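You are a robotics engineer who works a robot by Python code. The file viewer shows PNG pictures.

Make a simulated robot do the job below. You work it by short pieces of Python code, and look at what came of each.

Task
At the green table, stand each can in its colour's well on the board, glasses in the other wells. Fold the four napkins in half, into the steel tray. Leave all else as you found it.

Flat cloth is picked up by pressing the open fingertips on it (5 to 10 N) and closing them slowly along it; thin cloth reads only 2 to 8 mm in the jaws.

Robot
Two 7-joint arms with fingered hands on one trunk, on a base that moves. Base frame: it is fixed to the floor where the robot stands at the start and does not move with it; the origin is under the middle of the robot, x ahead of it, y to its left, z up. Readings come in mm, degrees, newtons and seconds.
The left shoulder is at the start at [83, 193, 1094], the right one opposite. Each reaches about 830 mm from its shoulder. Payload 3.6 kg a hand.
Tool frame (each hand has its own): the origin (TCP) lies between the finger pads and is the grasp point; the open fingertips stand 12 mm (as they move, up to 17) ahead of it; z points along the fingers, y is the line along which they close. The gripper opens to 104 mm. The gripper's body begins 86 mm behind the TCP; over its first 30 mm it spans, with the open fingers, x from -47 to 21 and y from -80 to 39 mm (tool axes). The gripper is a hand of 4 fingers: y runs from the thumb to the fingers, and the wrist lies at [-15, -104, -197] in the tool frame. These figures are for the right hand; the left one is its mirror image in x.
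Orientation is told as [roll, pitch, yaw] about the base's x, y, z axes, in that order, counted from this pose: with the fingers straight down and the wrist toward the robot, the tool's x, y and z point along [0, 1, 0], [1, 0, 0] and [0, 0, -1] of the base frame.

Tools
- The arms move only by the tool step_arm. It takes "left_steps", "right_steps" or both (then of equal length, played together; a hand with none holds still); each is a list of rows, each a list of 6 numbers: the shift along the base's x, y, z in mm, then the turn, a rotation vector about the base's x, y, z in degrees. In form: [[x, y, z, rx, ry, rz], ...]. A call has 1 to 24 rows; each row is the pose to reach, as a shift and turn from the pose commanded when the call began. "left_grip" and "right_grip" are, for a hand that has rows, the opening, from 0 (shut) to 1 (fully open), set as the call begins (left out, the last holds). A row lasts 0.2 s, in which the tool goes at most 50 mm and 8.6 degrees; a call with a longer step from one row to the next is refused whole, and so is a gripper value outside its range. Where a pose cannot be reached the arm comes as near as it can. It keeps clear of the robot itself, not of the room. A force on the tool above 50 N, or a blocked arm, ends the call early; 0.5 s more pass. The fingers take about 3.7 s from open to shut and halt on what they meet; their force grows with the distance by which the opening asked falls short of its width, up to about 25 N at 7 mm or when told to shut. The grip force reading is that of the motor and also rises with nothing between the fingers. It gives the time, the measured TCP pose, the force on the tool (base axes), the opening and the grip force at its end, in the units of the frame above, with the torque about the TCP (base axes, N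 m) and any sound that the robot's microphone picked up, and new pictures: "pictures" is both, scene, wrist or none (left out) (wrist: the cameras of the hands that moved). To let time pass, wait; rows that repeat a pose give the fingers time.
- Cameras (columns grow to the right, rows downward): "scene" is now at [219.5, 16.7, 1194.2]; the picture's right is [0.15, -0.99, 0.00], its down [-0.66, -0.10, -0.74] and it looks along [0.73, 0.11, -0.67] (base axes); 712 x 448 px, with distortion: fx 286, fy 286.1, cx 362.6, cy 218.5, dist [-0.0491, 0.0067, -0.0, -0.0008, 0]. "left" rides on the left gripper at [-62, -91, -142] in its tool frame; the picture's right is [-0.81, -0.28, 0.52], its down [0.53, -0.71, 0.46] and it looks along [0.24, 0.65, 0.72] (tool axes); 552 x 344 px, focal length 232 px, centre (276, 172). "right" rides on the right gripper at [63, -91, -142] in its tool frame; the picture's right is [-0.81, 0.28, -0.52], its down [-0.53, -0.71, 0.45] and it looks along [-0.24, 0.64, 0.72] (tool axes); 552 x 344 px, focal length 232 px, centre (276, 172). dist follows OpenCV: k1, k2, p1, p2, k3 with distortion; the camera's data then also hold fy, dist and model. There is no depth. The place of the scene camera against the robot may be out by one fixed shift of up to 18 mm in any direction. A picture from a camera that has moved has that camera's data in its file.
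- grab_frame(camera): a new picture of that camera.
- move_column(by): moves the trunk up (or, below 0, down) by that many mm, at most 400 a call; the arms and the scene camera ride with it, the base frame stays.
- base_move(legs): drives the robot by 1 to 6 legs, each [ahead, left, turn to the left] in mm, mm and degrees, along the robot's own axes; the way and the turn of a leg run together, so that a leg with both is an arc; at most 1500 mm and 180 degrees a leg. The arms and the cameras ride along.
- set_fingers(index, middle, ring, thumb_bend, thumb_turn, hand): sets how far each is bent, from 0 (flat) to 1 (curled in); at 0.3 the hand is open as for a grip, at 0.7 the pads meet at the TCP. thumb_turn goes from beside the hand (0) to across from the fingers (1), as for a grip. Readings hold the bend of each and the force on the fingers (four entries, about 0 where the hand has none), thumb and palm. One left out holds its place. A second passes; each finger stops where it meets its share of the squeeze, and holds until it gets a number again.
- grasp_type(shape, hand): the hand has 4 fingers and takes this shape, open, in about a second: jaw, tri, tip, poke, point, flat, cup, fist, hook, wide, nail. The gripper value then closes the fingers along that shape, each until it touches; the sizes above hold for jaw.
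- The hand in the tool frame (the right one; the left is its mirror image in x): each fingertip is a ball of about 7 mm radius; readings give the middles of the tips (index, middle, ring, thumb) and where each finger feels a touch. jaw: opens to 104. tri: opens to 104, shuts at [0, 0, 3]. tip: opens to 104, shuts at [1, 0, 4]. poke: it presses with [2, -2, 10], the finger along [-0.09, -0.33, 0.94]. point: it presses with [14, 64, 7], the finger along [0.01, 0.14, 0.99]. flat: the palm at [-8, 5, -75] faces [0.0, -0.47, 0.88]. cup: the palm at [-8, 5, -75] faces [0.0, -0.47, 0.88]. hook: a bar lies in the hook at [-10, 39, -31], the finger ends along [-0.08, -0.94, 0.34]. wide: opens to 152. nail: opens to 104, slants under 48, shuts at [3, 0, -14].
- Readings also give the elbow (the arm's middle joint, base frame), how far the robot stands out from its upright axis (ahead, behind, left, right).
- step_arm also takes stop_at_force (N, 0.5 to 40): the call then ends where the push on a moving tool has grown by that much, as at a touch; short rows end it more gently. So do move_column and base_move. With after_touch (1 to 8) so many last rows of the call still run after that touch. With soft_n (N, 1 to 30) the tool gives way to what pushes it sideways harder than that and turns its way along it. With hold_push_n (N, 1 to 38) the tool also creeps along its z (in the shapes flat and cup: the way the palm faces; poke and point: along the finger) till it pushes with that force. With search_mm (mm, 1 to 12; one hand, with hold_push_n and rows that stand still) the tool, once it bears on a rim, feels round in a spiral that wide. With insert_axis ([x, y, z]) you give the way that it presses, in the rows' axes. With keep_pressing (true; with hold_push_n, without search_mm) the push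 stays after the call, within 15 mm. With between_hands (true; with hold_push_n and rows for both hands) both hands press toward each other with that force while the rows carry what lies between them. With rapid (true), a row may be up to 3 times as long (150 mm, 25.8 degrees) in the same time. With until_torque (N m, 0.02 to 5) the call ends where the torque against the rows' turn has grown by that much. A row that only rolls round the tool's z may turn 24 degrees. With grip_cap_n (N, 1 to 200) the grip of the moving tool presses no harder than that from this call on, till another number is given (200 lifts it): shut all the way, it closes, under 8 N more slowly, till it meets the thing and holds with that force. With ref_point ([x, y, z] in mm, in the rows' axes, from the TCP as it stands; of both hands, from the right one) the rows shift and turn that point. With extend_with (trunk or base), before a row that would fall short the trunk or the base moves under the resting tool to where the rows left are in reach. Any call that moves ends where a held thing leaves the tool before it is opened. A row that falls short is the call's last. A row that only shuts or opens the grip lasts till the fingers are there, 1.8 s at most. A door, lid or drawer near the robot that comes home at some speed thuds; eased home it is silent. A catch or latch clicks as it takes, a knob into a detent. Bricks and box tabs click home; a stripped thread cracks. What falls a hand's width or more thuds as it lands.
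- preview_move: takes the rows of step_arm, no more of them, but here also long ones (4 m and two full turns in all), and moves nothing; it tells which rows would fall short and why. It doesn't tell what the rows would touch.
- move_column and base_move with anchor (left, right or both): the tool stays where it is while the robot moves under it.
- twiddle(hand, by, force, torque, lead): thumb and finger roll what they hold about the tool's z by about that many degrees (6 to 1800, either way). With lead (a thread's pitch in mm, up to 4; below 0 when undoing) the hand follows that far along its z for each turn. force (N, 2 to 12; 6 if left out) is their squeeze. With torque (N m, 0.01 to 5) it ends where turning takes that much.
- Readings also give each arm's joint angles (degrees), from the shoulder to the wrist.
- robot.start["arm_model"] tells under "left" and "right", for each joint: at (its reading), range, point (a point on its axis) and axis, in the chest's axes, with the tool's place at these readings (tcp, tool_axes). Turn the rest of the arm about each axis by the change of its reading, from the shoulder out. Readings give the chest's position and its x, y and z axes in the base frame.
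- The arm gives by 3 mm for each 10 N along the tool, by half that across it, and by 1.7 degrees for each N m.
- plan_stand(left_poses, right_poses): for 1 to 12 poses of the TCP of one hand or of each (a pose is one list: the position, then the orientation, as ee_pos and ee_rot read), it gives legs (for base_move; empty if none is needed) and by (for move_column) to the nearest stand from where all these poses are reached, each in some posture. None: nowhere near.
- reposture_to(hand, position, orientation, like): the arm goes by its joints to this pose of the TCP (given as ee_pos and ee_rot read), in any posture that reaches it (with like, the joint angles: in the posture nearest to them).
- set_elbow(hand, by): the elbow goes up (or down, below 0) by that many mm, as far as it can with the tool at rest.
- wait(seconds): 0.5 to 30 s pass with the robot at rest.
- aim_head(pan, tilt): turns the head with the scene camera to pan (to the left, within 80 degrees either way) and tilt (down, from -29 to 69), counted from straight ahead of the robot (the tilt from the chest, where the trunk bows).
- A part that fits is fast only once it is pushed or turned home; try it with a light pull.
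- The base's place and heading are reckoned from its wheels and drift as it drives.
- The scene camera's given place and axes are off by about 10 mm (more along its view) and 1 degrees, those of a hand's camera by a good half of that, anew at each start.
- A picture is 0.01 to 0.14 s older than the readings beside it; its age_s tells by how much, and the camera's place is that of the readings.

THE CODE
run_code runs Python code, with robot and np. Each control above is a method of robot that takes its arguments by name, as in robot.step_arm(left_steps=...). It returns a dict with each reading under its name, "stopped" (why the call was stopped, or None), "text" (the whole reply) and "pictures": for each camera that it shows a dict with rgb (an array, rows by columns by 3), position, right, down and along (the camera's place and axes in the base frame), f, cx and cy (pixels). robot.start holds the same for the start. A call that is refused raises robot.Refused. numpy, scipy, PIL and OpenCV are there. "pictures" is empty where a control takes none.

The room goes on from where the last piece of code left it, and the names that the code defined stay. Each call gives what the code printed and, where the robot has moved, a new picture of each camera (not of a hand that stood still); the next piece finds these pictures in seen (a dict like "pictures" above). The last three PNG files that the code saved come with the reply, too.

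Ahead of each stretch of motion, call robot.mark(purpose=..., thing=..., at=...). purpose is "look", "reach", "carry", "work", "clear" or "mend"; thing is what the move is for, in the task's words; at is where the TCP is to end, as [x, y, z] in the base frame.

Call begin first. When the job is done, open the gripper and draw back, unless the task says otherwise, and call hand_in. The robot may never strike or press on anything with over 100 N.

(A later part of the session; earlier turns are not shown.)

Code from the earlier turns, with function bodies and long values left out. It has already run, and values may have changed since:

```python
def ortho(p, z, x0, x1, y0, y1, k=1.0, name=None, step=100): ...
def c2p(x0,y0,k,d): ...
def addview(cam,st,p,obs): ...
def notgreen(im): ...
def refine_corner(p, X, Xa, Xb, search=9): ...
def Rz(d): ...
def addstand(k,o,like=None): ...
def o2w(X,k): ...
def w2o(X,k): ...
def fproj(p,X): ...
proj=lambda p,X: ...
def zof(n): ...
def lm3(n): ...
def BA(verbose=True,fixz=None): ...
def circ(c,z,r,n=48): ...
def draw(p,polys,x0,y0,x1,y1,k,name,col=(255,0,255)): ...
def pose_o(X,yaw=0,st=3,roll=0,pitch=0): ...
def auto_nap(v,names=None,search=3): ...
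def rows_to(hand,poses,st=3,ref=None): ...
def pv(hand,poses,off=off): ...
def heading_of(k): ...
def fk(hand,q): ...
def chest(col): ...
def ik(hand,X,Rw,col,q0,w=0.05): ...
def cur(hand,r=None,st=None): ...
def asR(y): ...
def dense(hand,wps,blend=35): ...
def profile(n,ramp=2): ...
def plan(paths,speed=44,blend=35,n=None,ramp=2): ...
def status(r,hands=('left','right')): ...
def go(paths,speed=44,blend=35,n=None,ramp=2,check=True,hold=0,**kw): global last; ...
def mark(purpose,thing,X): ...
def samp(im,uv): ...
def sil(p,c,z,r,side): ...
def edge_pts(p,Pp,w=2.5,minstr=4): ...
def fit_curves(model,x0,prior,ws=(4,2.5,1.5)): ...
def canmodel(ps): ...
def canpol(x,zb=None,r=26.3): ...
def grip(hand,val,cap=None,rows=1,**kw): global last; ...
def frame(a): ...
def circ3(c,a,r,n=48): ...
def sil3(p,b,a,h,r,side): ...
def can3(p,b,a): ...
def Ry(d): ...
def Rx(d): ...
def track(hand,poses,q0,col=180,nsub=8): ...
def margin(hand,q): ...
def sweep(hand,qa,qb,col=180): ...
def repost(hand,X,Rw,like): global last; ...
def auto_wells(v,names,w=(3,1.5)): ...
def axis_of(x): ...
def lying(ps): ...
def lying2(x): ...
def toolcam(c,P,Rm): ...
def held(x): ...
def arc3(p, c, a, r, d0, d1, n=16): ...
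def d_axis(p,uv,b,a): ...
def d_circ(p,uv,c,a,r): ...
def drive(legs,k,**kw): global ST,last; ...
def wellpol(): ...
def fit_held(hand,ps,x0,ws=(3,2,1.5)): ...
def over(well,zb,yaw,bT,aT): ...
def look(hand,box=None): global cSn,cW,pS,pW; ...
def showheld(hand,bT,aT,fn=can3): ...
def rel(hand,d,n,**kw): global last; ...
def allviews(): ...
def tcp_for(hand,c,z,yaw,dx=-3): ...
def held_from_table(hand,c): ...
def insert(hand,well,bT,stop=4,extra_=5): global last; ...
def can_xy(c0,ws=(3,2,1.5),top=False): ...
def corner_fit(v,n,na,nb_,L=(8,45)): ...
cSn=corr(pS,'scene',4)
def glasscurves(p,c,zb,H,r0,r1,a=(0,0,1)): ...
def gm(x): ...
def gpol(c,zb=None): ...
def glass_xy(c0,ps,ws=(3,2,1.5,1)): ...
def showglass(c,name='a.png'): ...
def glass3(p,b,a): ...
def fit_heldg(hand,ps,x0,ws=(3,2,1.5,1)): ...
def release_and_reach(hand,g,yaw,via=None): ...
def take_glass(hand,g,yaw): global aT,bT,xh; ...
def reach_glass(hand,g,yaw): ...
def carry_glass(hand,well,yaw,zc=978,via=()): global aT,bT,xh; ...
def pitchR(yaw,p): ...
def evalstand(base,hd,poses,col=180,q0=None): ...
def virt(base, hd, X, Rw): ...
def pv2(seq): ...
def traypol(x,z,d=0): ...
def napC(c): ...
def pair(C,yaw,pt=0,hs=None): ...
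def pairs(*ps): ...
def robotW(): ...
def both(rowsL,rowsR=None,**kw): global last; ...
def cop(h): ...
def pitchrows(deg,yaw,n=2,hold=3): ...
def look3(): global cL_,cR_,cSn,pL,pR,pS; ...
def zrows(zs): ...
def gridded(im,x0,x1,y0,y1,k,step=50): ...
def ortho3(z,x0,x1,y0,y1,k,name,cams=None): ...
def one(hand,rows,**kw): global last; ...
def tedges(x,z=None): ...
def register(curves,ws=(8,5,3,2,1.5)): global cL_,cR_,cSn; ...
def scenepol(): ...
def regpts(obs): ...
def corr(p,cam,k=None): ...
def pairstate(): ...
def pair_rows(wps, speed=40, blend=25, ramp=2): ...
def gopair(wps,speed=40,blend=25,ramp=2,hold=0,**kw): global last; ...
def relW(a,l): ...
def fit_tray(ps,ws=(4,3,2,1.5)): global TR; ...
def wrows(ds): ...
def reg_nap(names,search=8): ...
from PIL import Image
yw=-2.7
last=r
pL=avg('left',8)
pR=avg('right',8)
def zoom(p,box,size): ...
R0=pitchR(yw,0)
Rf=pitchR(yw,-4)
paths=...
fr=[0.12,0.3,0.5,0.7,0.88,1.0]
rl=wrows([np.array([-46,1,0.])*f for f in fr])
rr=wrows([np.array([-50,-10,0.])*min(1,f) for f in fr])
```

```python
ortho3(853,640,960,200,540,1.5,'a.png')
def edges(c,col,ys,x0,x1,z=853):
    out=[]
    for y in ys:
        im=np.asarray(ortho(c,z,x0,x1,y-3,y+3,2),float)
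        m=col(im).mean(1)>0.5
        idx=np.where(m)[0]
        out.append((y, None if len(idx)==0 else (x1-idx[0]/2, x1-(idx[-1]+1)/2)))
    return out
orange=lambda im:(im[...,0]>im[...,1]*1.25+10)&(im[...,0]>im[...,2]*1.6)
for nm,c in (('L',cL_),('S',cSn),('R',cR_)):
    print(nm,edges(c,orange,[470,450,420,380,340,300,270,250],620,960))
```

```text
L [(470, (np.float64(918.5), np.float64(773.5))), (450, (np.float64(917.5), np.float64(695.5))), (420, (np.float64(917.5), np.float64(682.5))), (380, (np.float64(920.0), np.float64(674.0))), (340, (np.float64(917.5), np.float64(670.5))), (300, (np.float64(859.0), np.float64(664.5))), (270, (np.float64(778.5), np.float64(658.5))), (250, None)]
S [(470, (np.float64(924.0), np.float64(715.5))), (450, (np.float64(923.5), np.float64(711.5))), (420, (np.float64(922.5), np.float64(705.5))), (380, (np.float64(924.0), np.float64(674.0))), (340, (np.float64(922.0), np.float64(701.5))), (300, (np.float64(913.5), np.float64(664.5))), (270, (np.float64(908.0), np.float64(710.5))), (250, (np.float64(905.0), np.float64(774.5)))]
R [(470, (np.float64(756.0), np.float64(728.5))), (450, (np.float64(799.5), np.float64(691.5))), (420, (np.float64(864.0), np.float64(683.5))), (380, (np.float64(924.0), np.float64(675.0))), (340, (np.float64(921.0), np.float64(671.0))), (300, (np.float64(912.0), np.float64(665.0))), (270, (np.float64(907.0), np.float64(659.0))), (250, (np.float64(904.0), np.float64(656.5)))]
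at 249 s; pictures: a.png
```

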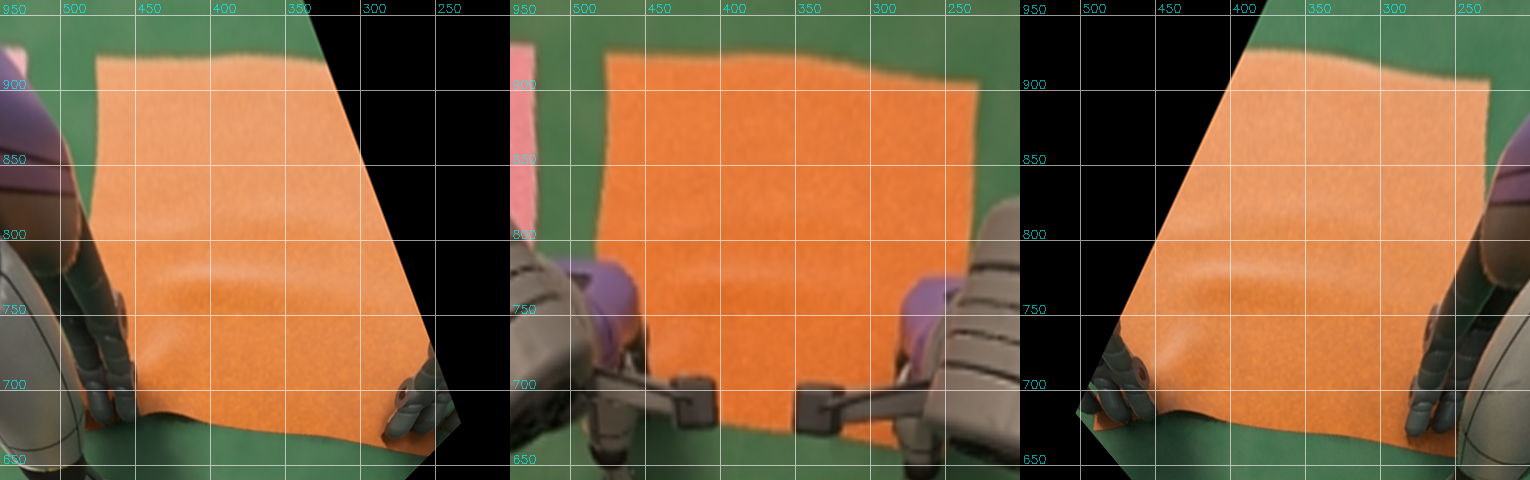

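```python
Cn=np.array([792.3,357.5]); yw=-4.7; pt=-0.5
mark('reach','orange napkin',[*Cn,863])
r=go(pairs(pair([655,366,885],-2.7,-3,92),pair([Cn[0]-12,Cn[1],885],yw,pt),pair([*Cn,867],yw,pt)),speed=36,blend=12)
mark('work','orange napkin',[*Cn,863])
r=both([[0]*6]*5,hold_push_n=8)
for h in ('left','right'): print(h,cop(h))
```

```text
left t 251.1 [798.2 447.8 865.2] [ 0.1  1.1 -4.7] F [ 0.1 -0.1  0. ] w 42.2 gf 0.0 ff [0.0, 0.1, 0.0, 0.0, 0.0, 0.0] q [61, 16, -51, 67, 22, -61, 37] el [ 455.2  626.1 1083.1]
right t 251.1 [782.9 266.5 865.1] [-0.1  1.1 -4.8] F [ 0.2  0.1 -0.2] w 41.2 gf 0.1 ff [0.0, 0.1, 0.0, 0.0, 0.0, 0.0] q [74, 23, -79, 70, 32, -58, 63] el [ 467.2   78.4 1133. ]
left t 252.6 [798.  448.2 862.8] [ 0.1  0.3 -4.7] F [-0.8  0.5  9. ] w 41.2 gf 0.0 ff [0.3, 0.0, 0.1, 0.0, 0.0, 0.0] q [60, 16, -51, 66, 22, -60, 37] el [ 454.   625.4 1081. ]
right t 252.6 [783.1 266.8 863.7] [ 0.1  0.2 -4.9] F [-0.3 -1.2 10. ] w 39.6 gf 0.0 ff [0.1, 0.0, 0.0, 0.0, 0.0, 0.0] q [73, 23, -79, 70, 31, -58, 63] el [ 465.3   78.9 1131. ]
left [[-5.8, 27.5, 4.7], [11.3, 28.3, 4.4], [26.5, 27.5, -0.4], [-0.4, -28.8, 2.8]]
right [[5.7, 26.9, 5.0], [-10.7, 28.3, 4.6], [-27.7, 27.8, 0.5], [-0.3, -28.9, 3.6]]
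left ('Fz 9.0', 'cop y 31 x -4')
right ('Fz 10.0', 'cop y 31 x 7')
at 253 s; pictures: scene, right, left
```

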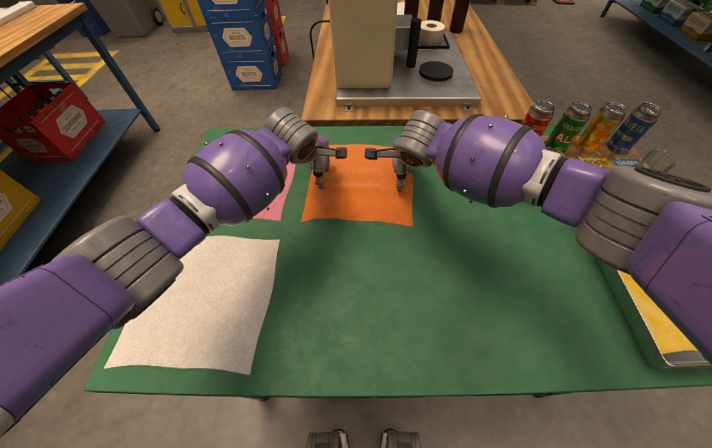

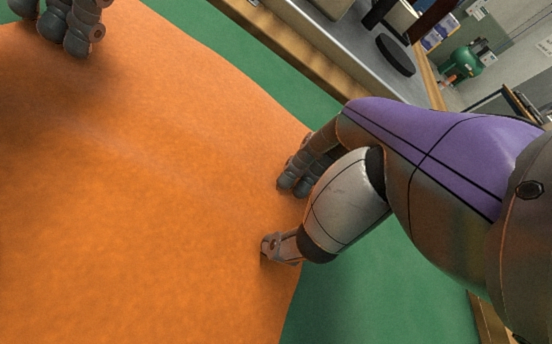

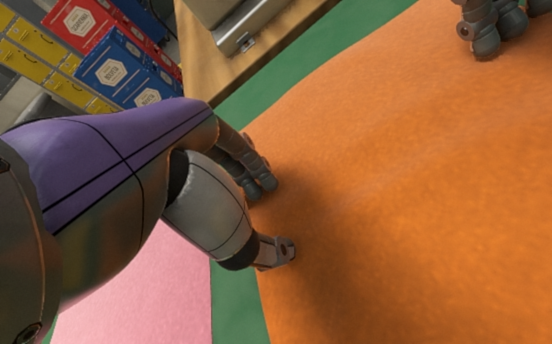

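```python
r=both(pitchrows(1.1,yw),pitchrows(1.1,yw),hold_push_n=8)
for h in ('left','right'): print(h,cop(h))
```

```text
left t 253.9 [797.6 448.  862.5] [ 0.  -0.3 -4.6] F [-1.   0.7  6.8] w 42.2 gf 0.0 ff [0.1, 0.0, 0.0, 0.0, 0.1, 0.0] q [60, 17, -51, 67, 21, -59, 38] el [ 452.3  626.9 1079. ]
right t 253.9 [783.3 266.7 863.4] [-0.1 -0.2 -5. ] F [ 0.1 -0.7  6.6] w 41.2 gf 0.1 ff [0.0, 0.1, 0.0, 0.0, 0.1, 0.1] q [73, 23, -79, 70, 30, -58, 64] el [ 465.   78. 1130.]
left [[-5.9, 29.0, 3.7], [11.3, 28.3, 4.4], [26.5, 27.5, -0.4], [-0.4, -28.8, 2.8]]
right [[5.4, 28.0, 4.8], [-10.7, 28.3, 4.6], [-27.7, 27.8, 0.5], [-0.3, -28.9, 3.6]]
left ('Fz 6.8', 'cop y 14 x 5')
right ('Fz 6.6', 'cop y -4 x -0')
at 254 s; pictures: scene
```

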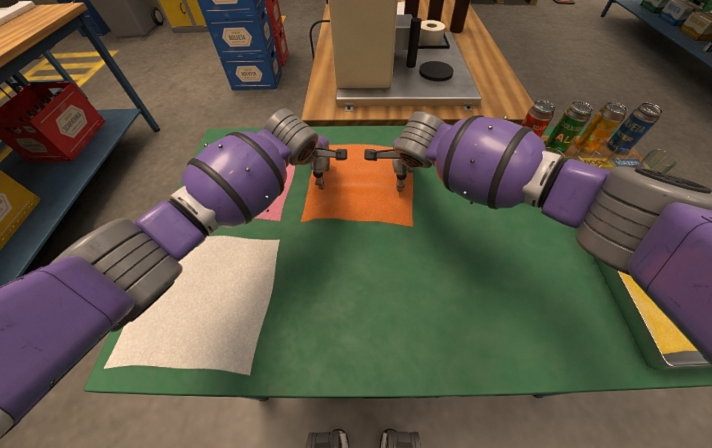

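```python
r=both(pitchrows(0.1,yw,n=1,hold=13),pitchrows(0.0,yw,n=1,hold=13),hold_push_n=8,left_grip=0,right_grip=0,grip_cap_n=7)
for h in ('left','right'): print(h,cop(h))
```

```text
STOPPED: stopped in row 7 (right hand): the held thing left the tool; the commanded pose is now the measured one
left t 255.7 [799.8 447.8 863.8] [-0.2 -0.6 -4.7] F [0.2 0.1 0. ] w 20.5 gf 2.8 ff [0.1, 0.1, 0.1, 0.0, 0.1, 0.0] q [60, 17, -51, 68, 21, -59, 38] el [ 451.6  628.2 1079. ]
right t 255.7 [785.4 266.5 863.7] [ 0.  -0.8 -5. ] F [-0.2 -0.  -0.5] w 18.2 gf 6.9 ff [0.0, 0.1, 0.1, 0.0, 0.0, 0.0] q [73, 23, -79, 71, 29, -58, 64] el [ 464.8   77.  1129. ]
left [[-6.5, 8.0, 3.5], [10.9, 22.8, 3.8], [27.4, 12.1, 0.3], [-0.1, -18.4, 3.0]]
right [[5.7, 7.2, 1.6], [-11.1, 18.7, 2.4], [-28.1, 11.6, 1.6], [0.3, -10.4, 1.3]]
left ('Fz -0.0', 'cop y 13240 x 9913')
right ('Fz -0.5', 'cop y -153 x -41')
at 256 s; pictures: scene, right, left
```

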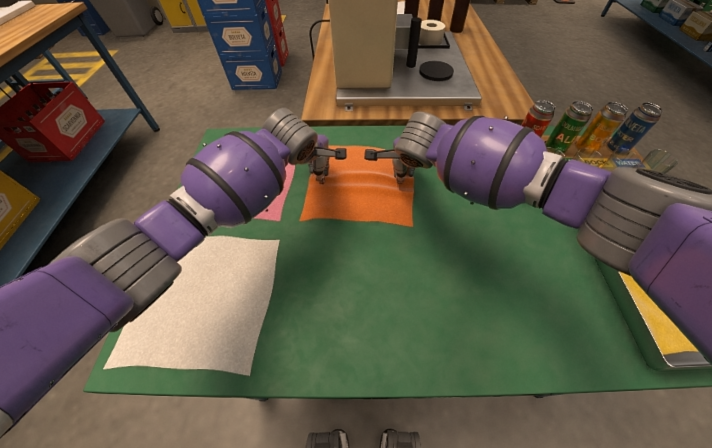

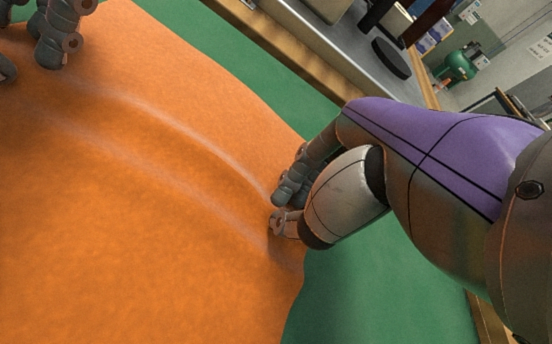

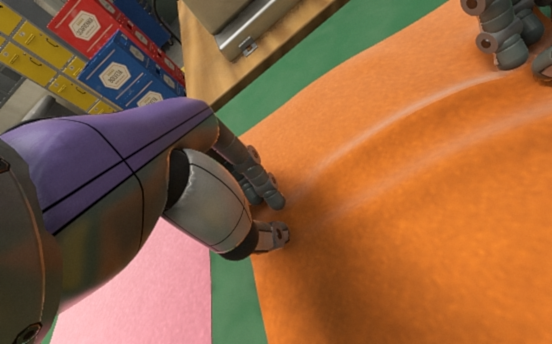

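```python
look3()
ortho3(853,640,960,200,540,1.5,'a.png')
Image.fromarray(np.hstack([zoom(pR,(0,10,160,150),(800,700)),zoom(pL,(392,0,552,140),(800,700))])).save('b.png')
Image.fromarray(np.hstack([zoom(pL,(225,170,345,290),(700,700)),zoom(pR,(225,155,345,275),(700,700))])).save('c.png')
```

```text
at 257 s; pictures: a.png, b.png, c.png
```

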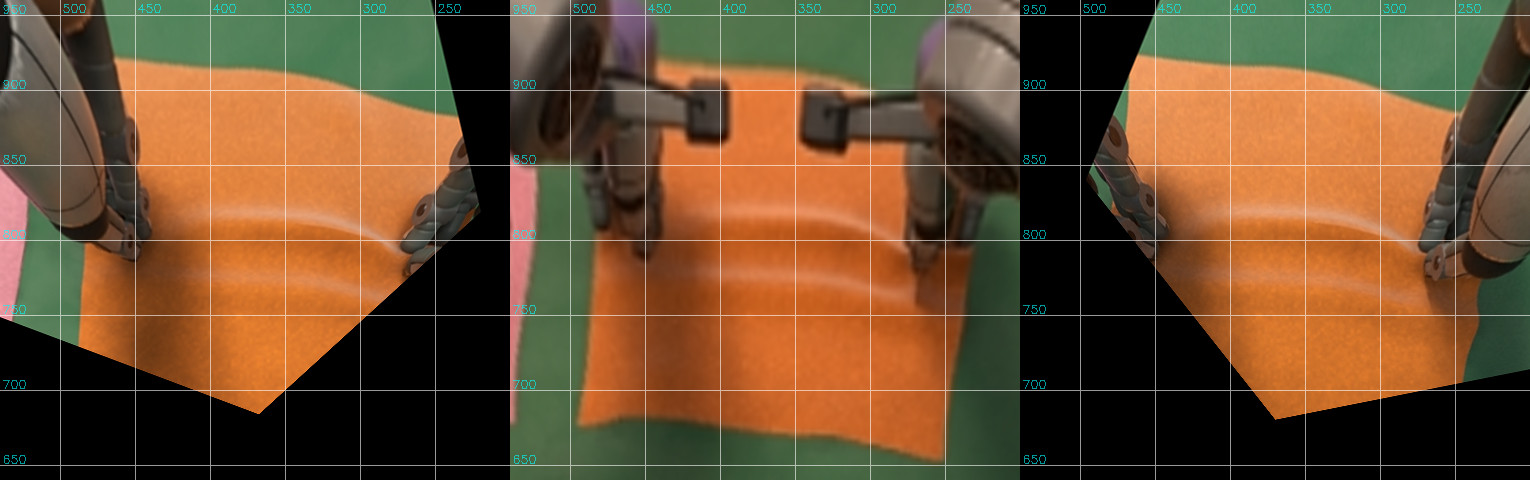

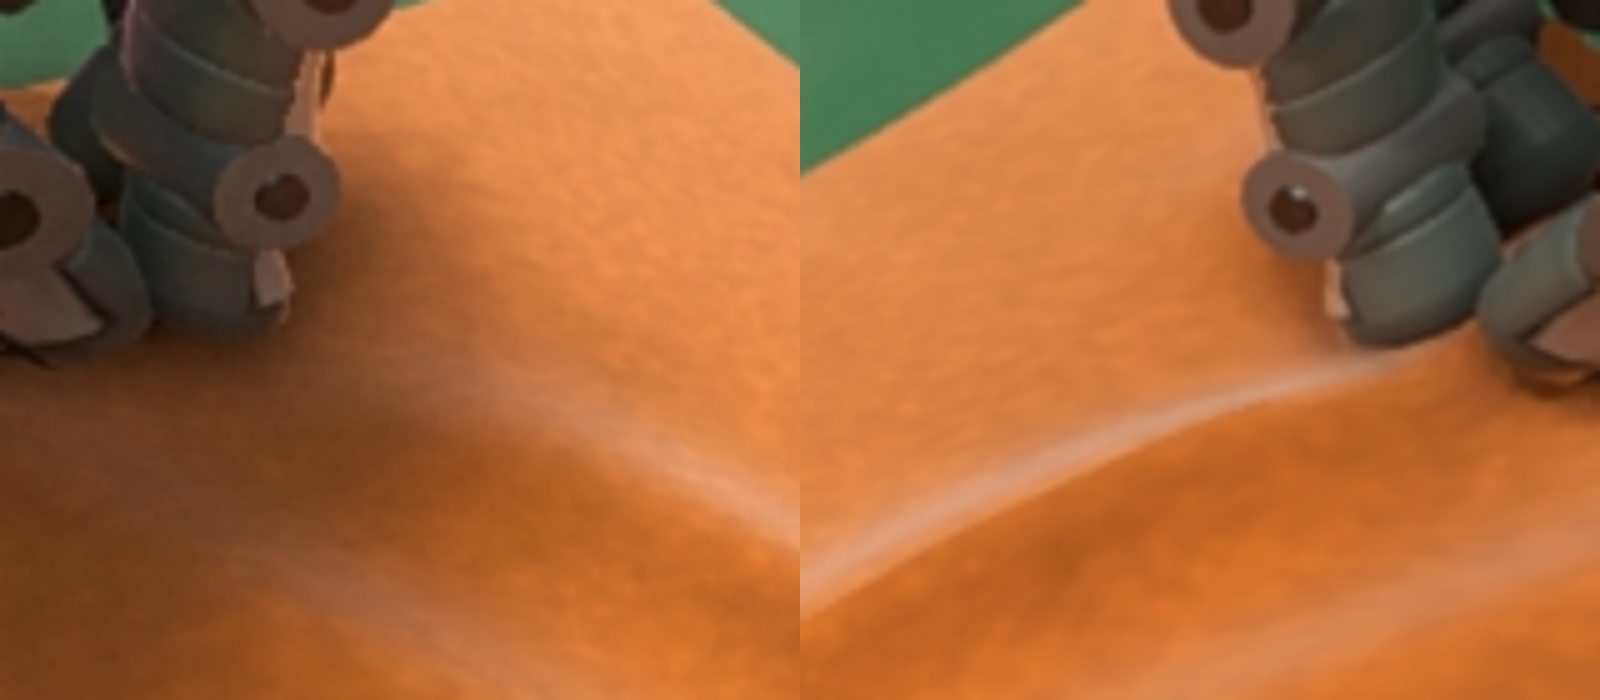

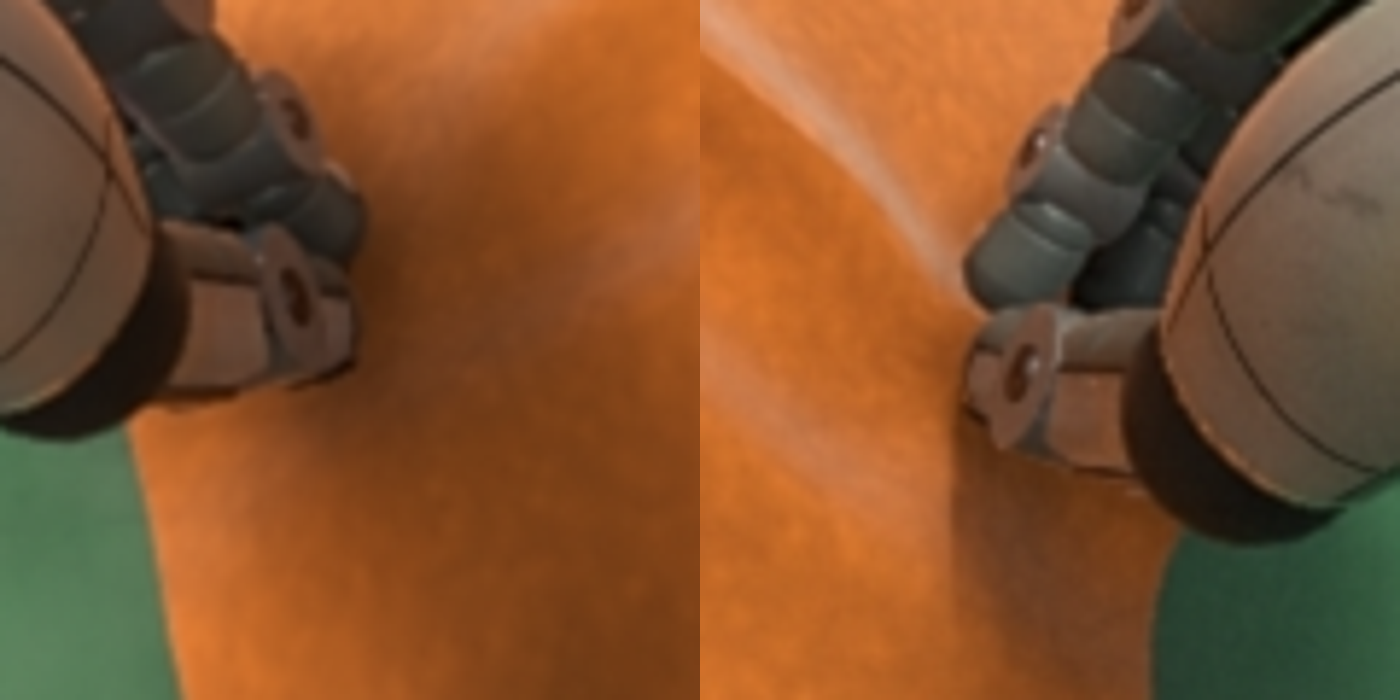

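```python
mark('mend','orange napkin',[790,357,863])
Rf=pitchR(yw,-2.0)
paths={'left':[(np.array([798.5,447.8,876.]),Rf),(np.array([796.5,447.8,876.]),Rf),(np.array([796,447.8,867.]),Rf)],
       'right':[(np.array([782,266.8,876.]),Rf),(np.array([766,268,876.]),Rf),(np.array([765,268,867.]),Rf)]}
r=go(paths,speed=10,blend=4,left_grip=0.40,right_grip=0.40,grip_cap_n=25,hold=2)
r=both([[0]*6]*4,hold_push_n=6)
for h in ('left','right'): print(h,cop(h))
```

```text
left t 258.5 [795.9 448.4 866.3] [ 0.2  2.1 -4.7] F [ 0.1 -0.   0.1] w 40.3 gf 0.0 ff [0.0, 0.1, 0.0, 0.1, 0.0, 0.0] q [61, 16, -51, 67, 23, -62, 36] el [ 455.9  624.9 1083. ]
right t 258.5 [765.4 267.8 867. ] [-0.1  2.1 -4.5] F [-0.1 -0.2  0. ] w 40.3 gf 0.2 ff [0.1, 0.1, 0.0, 0.0, 0.0, 0.1] q [73, 25, -79, 75, 31, -61, 64] el [ 461.1   67.6 1130. ]
left t 259.8 [795.9 448.2 863.2] [ 0.1  1.6 -4.6] F [0.7 1.4 6.7] w 40.9 gf 0.0 ff [0.0, 0.0, 0.0, 0.1, 0.1, 0.1] q [60, 16, -51, 66, 22, -61, 37] el [ 454.6  624.2 1082. ]
right t 259.8 [765.7 268.3 863.6] [-0.1  1.5 -4.5] F [-0.  -1.1  6.8] w 41.9 gf 0.0 ff [0.9, 0.1, 0.0, 0.1, 0.0, 0.0] q [72, 25, -78, 75, 30, -61, 64] el [ 459.5   69.1 1127. ]
  | right_touch: [[9.9, 28.7, 12.4], -, -, -]
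left [[-6.0, 26.8, 4.3], [10.9, 26.9, 4.5], [27.9, 28.8, -0.5], [-0.2, -28.8, 2.9]]
right [[5.8, 26.7, 3.5], [-11.3, 26.4, 4.5], [-28.2, 28.1, 0.9], [-0.6, -28.9, 2.5]]
left ('Fz 6.7', 'cop y 25 x -2')
right ('Fz 6.8', 'cop y 34 x -3')
at 260 s; pictures: scene, right, left
```

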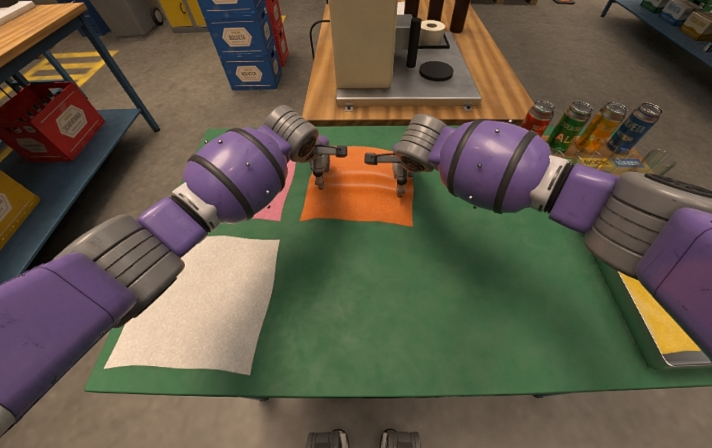

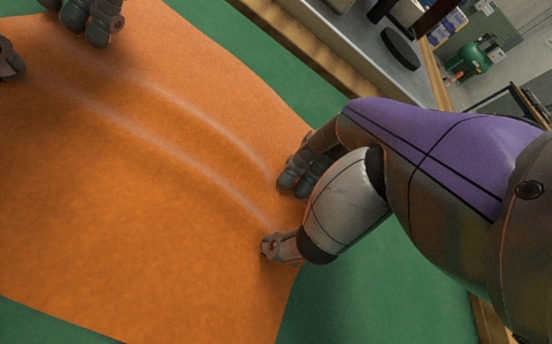

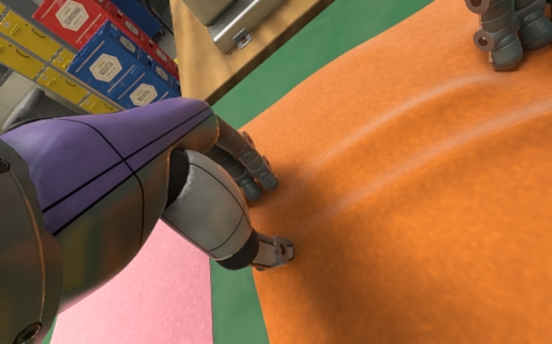

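```python
status(last)
look3()
ortho3(853,640,960,200,540,1.5,'a.png')
```

```text
left t 259.8 [795.9 448.2 863.2] [ 0.1  1.6 -4.6] F [0.7 1.4 6.7] w 40.9 gf 0.0 ff [0.0, 0.0, 0.0, 0.1, 0.1, 0.1] q [60, 16, -51, 66, 22, -61, 37] el [ 454.6  624.2 1082. ]
right t 259.8 [765.7 268.3 863.6] [-0.1  1.5 -4.5] F [-0.  -1.1  6.8] w 41.9 gf 0.0 ff [0.9, 0.1, 0.0, 0.1, 0.0, 0.0] q [72, 25, -78, 75, 30, -61, 64] el [ 459.5   69.1 1127. ]
  | right_touch: [[9.9, 28.7, 12.4], -, -, -]
at 260 s; pictures: a.png
```

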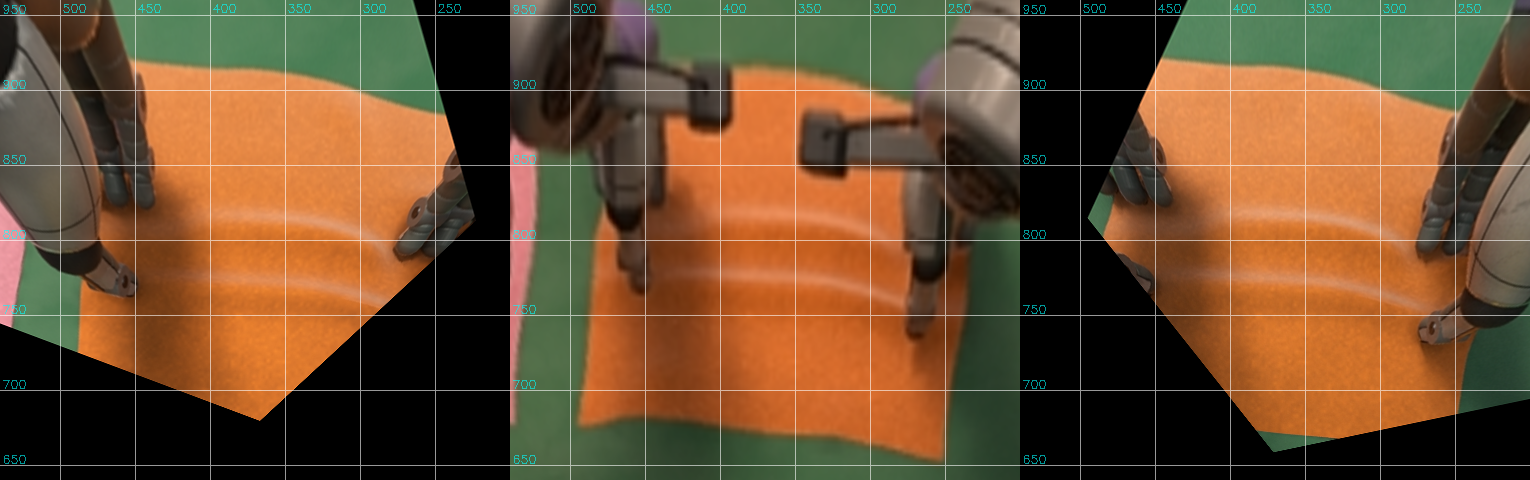

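```python
def comb(shifts,pitches):
    rows=[]
    for s,p in zip(shifts,pitches):
        a=np.array(wrows([np.array(s,float)])[0],float); b=np.array(pitchrows(p,yw,n=1,hold=0)[-1],float)
        rows.append(list(a[:3]+b[:3])+list(b[3:]))
    return rows
fr=[0.25,0.55,0.85,1,1,1,1,1,1]; pp=[0,0,0,0,1.3,2.5,2.5,2.5,2.5]
rl=comb([np.array([6,0,0])*f for f in fr],pp); rr=comb([np.array([22,-1.5,0])*f for f in fr],pp)
print(np.round(rr,2)[[3,-1]])
r=both(rl,rr,hold_push_n=7)
for h in ('left','right'): print(h,cop(h))
look3()
ortho3(853,640,960,200,540,1.5,'a.png')
```

```text
[[-4.5 21.6  0.   0.   0.   0. ]
 [-4.5 21.6  0.   2.5  0.5  0. ]]
left t 262.1 [801.3 447.2 862.4] [ 0.1 -0.5 -4.9] F [-1.6  0.3  5.1] w 42.9 gf 0.0 ff [0.1, 0.1, 0.1, 0.0, 0.2, 0.1] q [60, 16, -51, 66, 21, -59, 37] el [ 452.8  624.8 1079. ]
right t 262.1 [788.4 267.  862.4] [ 0.2 -0.6 -4.9] F [ 2.5 -0.2  4.5] w 33.3 gf 3.3 ff [0.0, 0.0, 0.0, 0.0, 0.0, 0.1] q [72, 22, -78, 69, 29, -57, 63] el [ 465.3   82.  1126.9]
left [[-5.7, 28.6, 4.1], [12.1, 28.1, 4.7], [27.9, 28.8, -0.5], [-0.2, -28.8, 2.9]]
right [[5.3, 23.0, 3.0], [-10.3, 24.0, 3.0], [-28.3, 22.2, 1.2], [0.9, -15.2, 0.9]]
left ('Fz 5.1', 'cop y 25 x 3')
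right ('Fz 4.5', 'cop y 12 x -14')
at 263 s; pictures: scene, right, left, a.png
```

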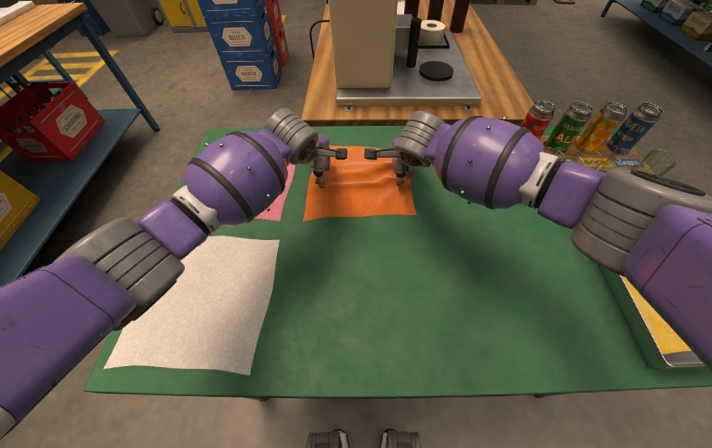

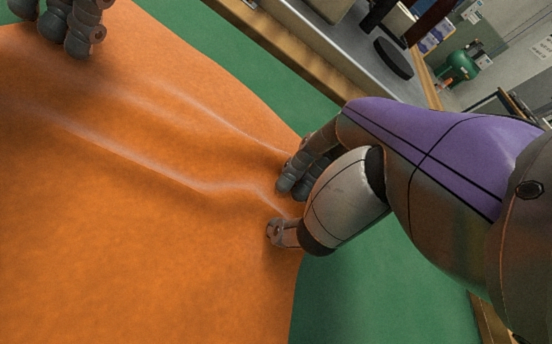

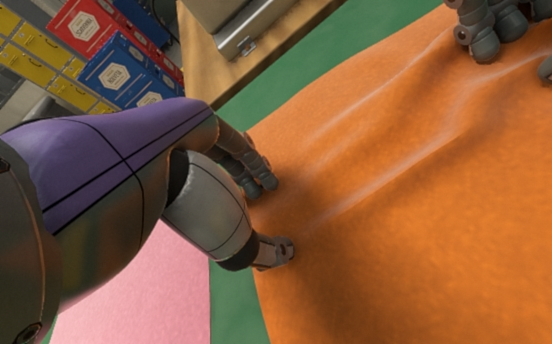

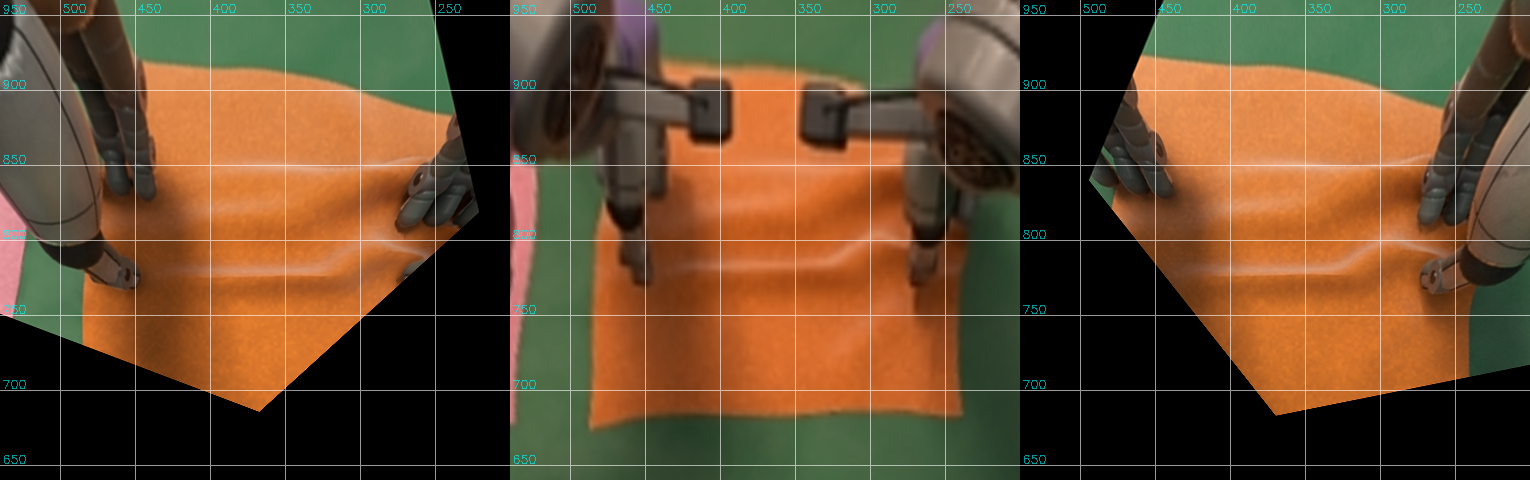

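```python
mark('work','orange napkin',[795,357,862])
r=both(pitchrows(0.7,yw,n=1,hold=4),pitchrows(0.35,yw,n=1,hold=4),hold_push_n=8)
for h in ('left','right'): print(h,cop(h))
```

```text
left t 263.9 [801.4 447.1 863.2] [ 0.  -1.  -4.9] F [-1.4  0.2  9.3] w 39.9 gf 0.2 ff [0.1, 0.1, 0.0, 0.0, 2.4, 0.0] q [60, 16, -51, 66, 21, -58, 37] el [ 452.  626. 1079.]
right t 263.9 [788.4 267.4 862.8] [ 0.2 -1.  -4.8] F [ 2.  -0.   7.1] w 29.7 gf 0.3 ff [0.1, 0.1, 0.0, 0.0, 0.0, 0.0] q [72, 22, -78, 69, 28, -57, 63] el [ 463.9   81.4 1126. ]
  | left_touch: [-, -, -, [-3.7, -32.4, 11.2]]
left [[-5.7, 28.6, 4.1], [12.1, 28.1, 4.7], [27.9, 28.8, -0.5], [0.3, -28.1, 3.8]]
right [[5.9, 22.5, 3.8], [-10.7, 22.9, 3.7], [-27.5, 17.4, 0.9], [-0.4, -18.2, 1.6]]
left ('Fz 9.3', 'cop y -30 x -1')
right ('Fz 7.1', 'cop y -3 x -0')
at 264 s; pictures: scene
```

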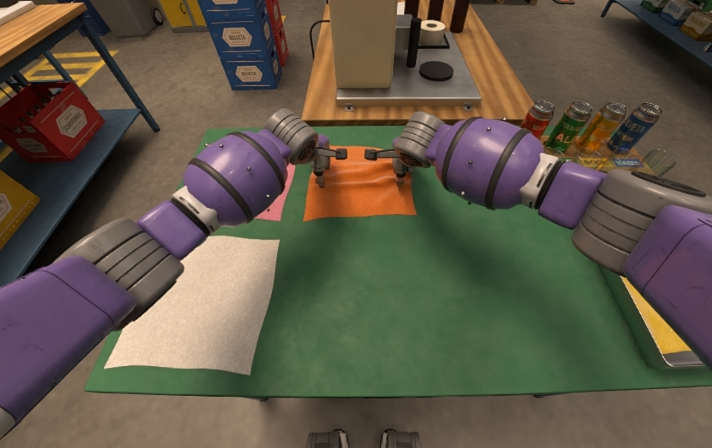

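```python
r=both(pitchrows(-0.15,yw,n=1,hold=4),pitchrows(0.0,yw,n=1,hold=4),hold_push_n=8,left_grip=0.26,right_grip=0.18,grip_cap_n=25)
for h in ('left','right'): print(h,cop(h))
def pinchpics(x0=640,x1=960,y0=200,y1=540):
    look3()
    ortho3(853,x0,x1,y0,y1,1.5,'a.png')
    Image.fromarray(np.hstack([zoom(pR,(0,10,160,150),(800,700)),zoom(pL,(392,0,552,140),(800,700))])).save('b.png')
    Image.fromarray(np.hstack([zoom(pL,(225,170,345,290),(700,700)),zoom(pR,(225,155,345,275),(700,700))])).save('c.png')
pinchpics()
```

```text
left t 265.5 [802.4 448.1 860.4] [ 0.  -1.5 -4.8] F [0.9 2.  8.2] w 16.5 gf 2.6 ff [0.0, 0.1, 0.0, 0.0, 0.6, 0.1] q [59, 16, -51, 66, 20, -58, 38] el [ 450.8  625.3 1078. ]
right t 265.5 [789.2 267.6 861.6] [ 0.2 -1.2 -4.8] F [ 3.6 -0.1  8.6] w 15.8 gf 2.3 ff [0.0, 0.1, 0.0, 0.1, 0.0, 0.1] q [72, 22, -78, 69, 28, -57, 63] el [ 464.2   82.3 1126. ]
  | left_touch: [-, -, -, [-3.4, -9.4, 10.1]]
left [[-4.4, 9.4, 2.3], [11.2, 12.6, 2.3], [27.6, 10.8, -0.3], [-1.9, -7.7, 0.5]]
right [[6.5, 11.9, 1.8], [-11.2, 13.6, 3.0], [-26.7, 11.2, 0.8], [1.5, -6.0, 0.7]]
left ('Fz 8.2', 'cop y 13 x -5')
right ('Fz 8.5', 'cop y 5 x -4')
at 266 s; pictures: scene, right, left, a.png, b.png, c.png
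```

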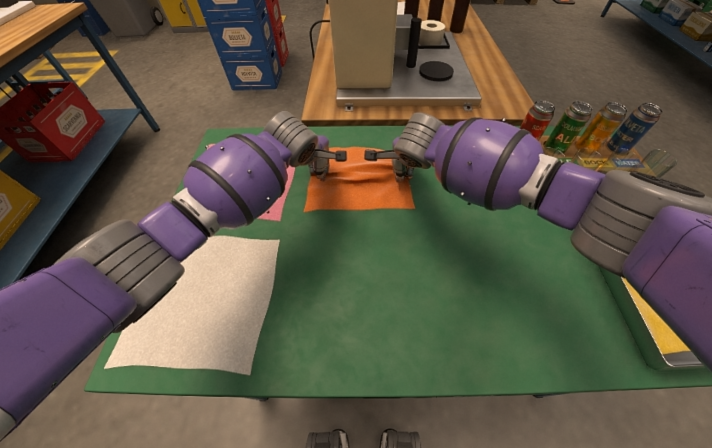

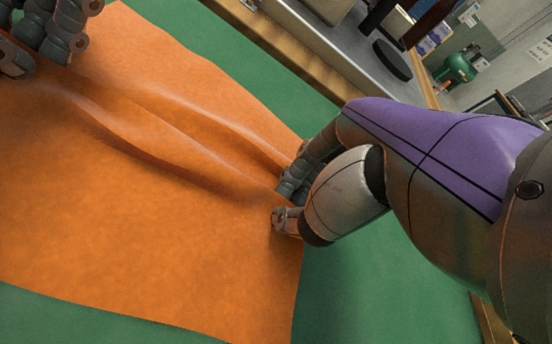

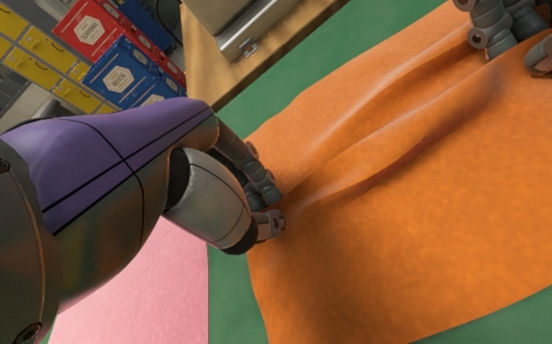

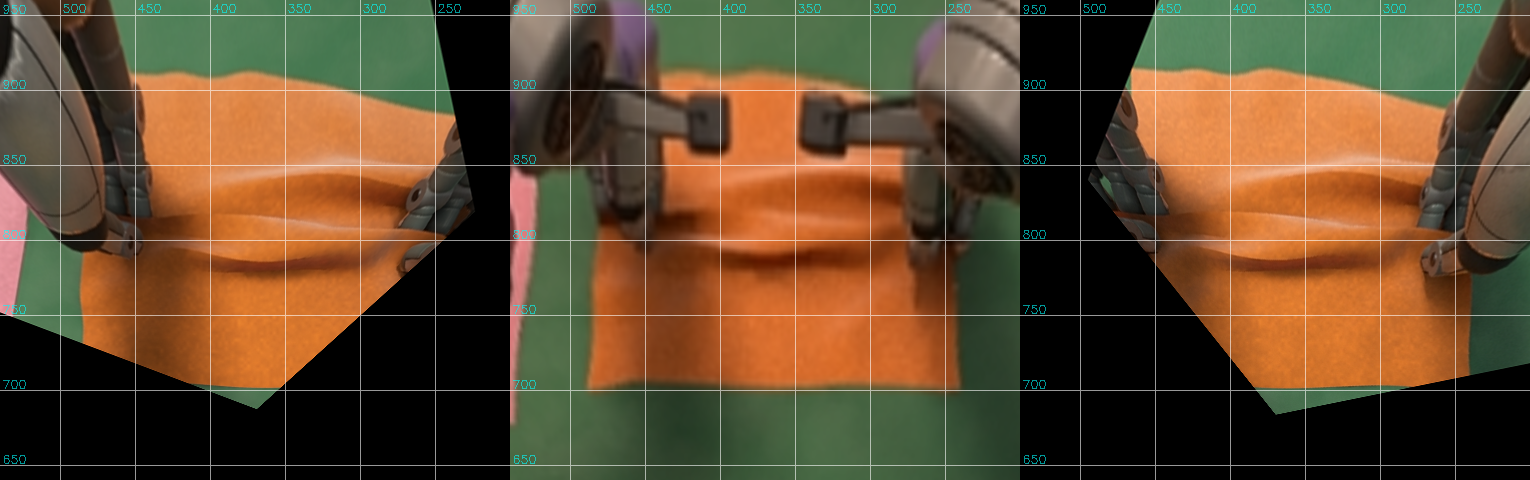

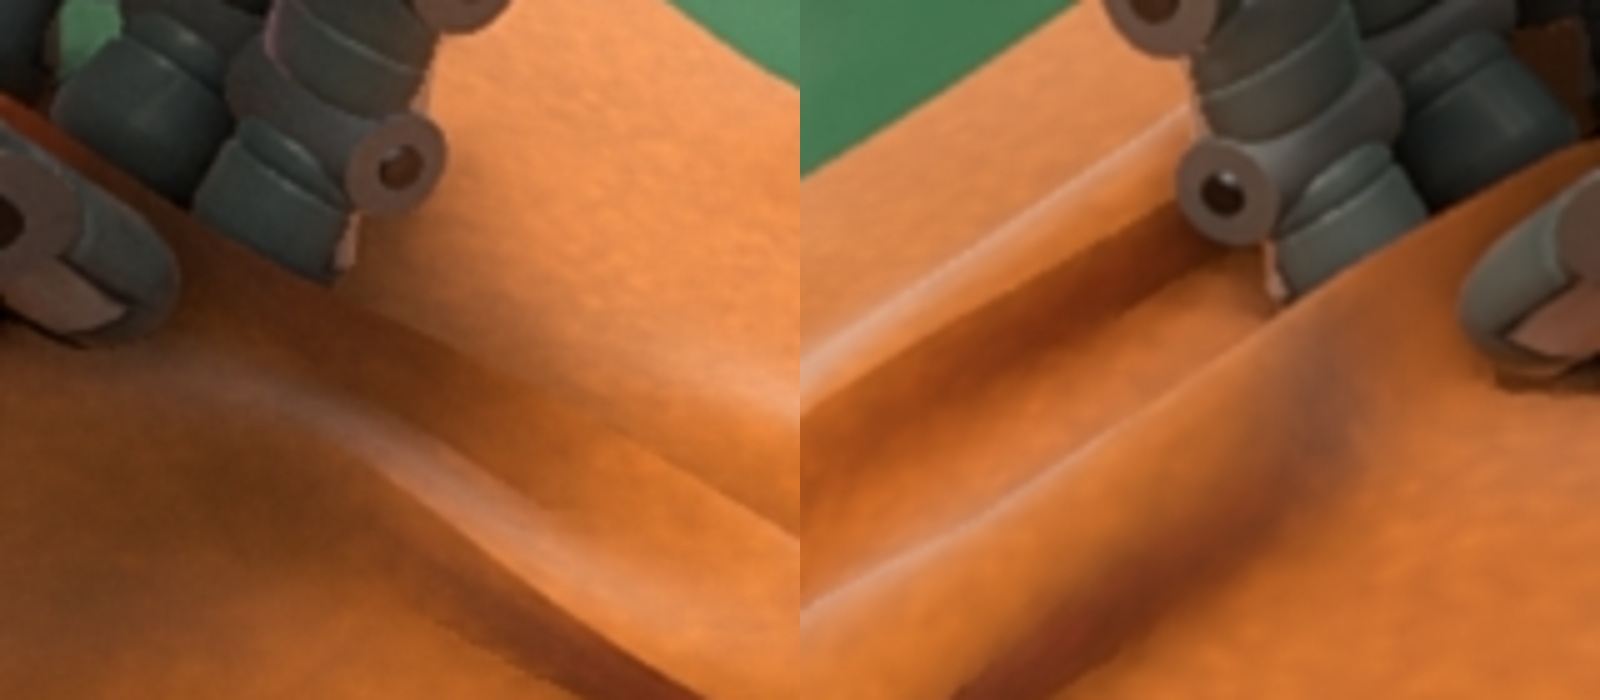

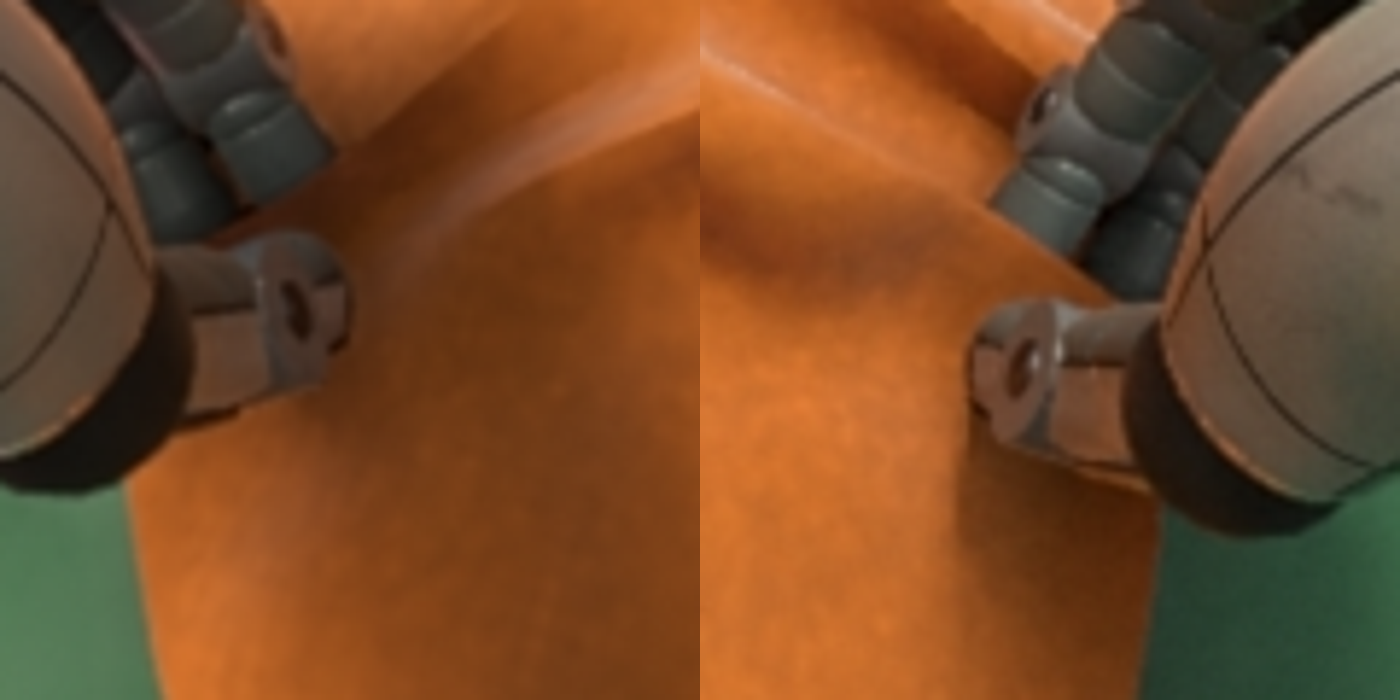

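```python
r=both([[0]*6]*6,hold_push_n=7,left_grip=0,right_grip=0,grip_cap_n=14)
for h in ('left','right'): print(h,cop(h))
pinchpics()
```

```text
left t 267.6 [802.5 448.1 861.4] [ 0.  -1.6 -4.8] F [2.1 1.1 7.1] w 5.9 gf 14.0 ff [0.1, 0.0, 0.0, 0.1, 0.1, 0.0] q [59, 17, -51, 67, 20, -58, 38] el [ 451.1  626.2 1077. ]
right t 267.6 [789.6 267.8 862.1] [ 0.2 -1.3 -4.6] F [3.4 0.1 8.4] w 10.6 gf 14.0 ff [0.0, 0.1, 0.1, 0.0, 0.0, 0.0] q [72, 22, -78, 69, 28, -57, 63] el [ 463.9   81.4 1126. ]
left [[-6.2, 9.0, 3.6], [10.8, 7.3, 2.8], [28.4, 5.1, 1.3], [-1.0, -4.9, 0.7]]
right [[6.1, 10.2, 2.8], [-10.9, 13.0, 3.6], [-27.8, 8.0, 0.9], [1.6, -2.4, -0.2]]
left ('Fz 7.0', 'cop y 12 x -6')
right ('Fz 8.3', 'cop y 11 x -2')
at 268 s; pictures: scene, right, left, a.png, b.png, c.png
```

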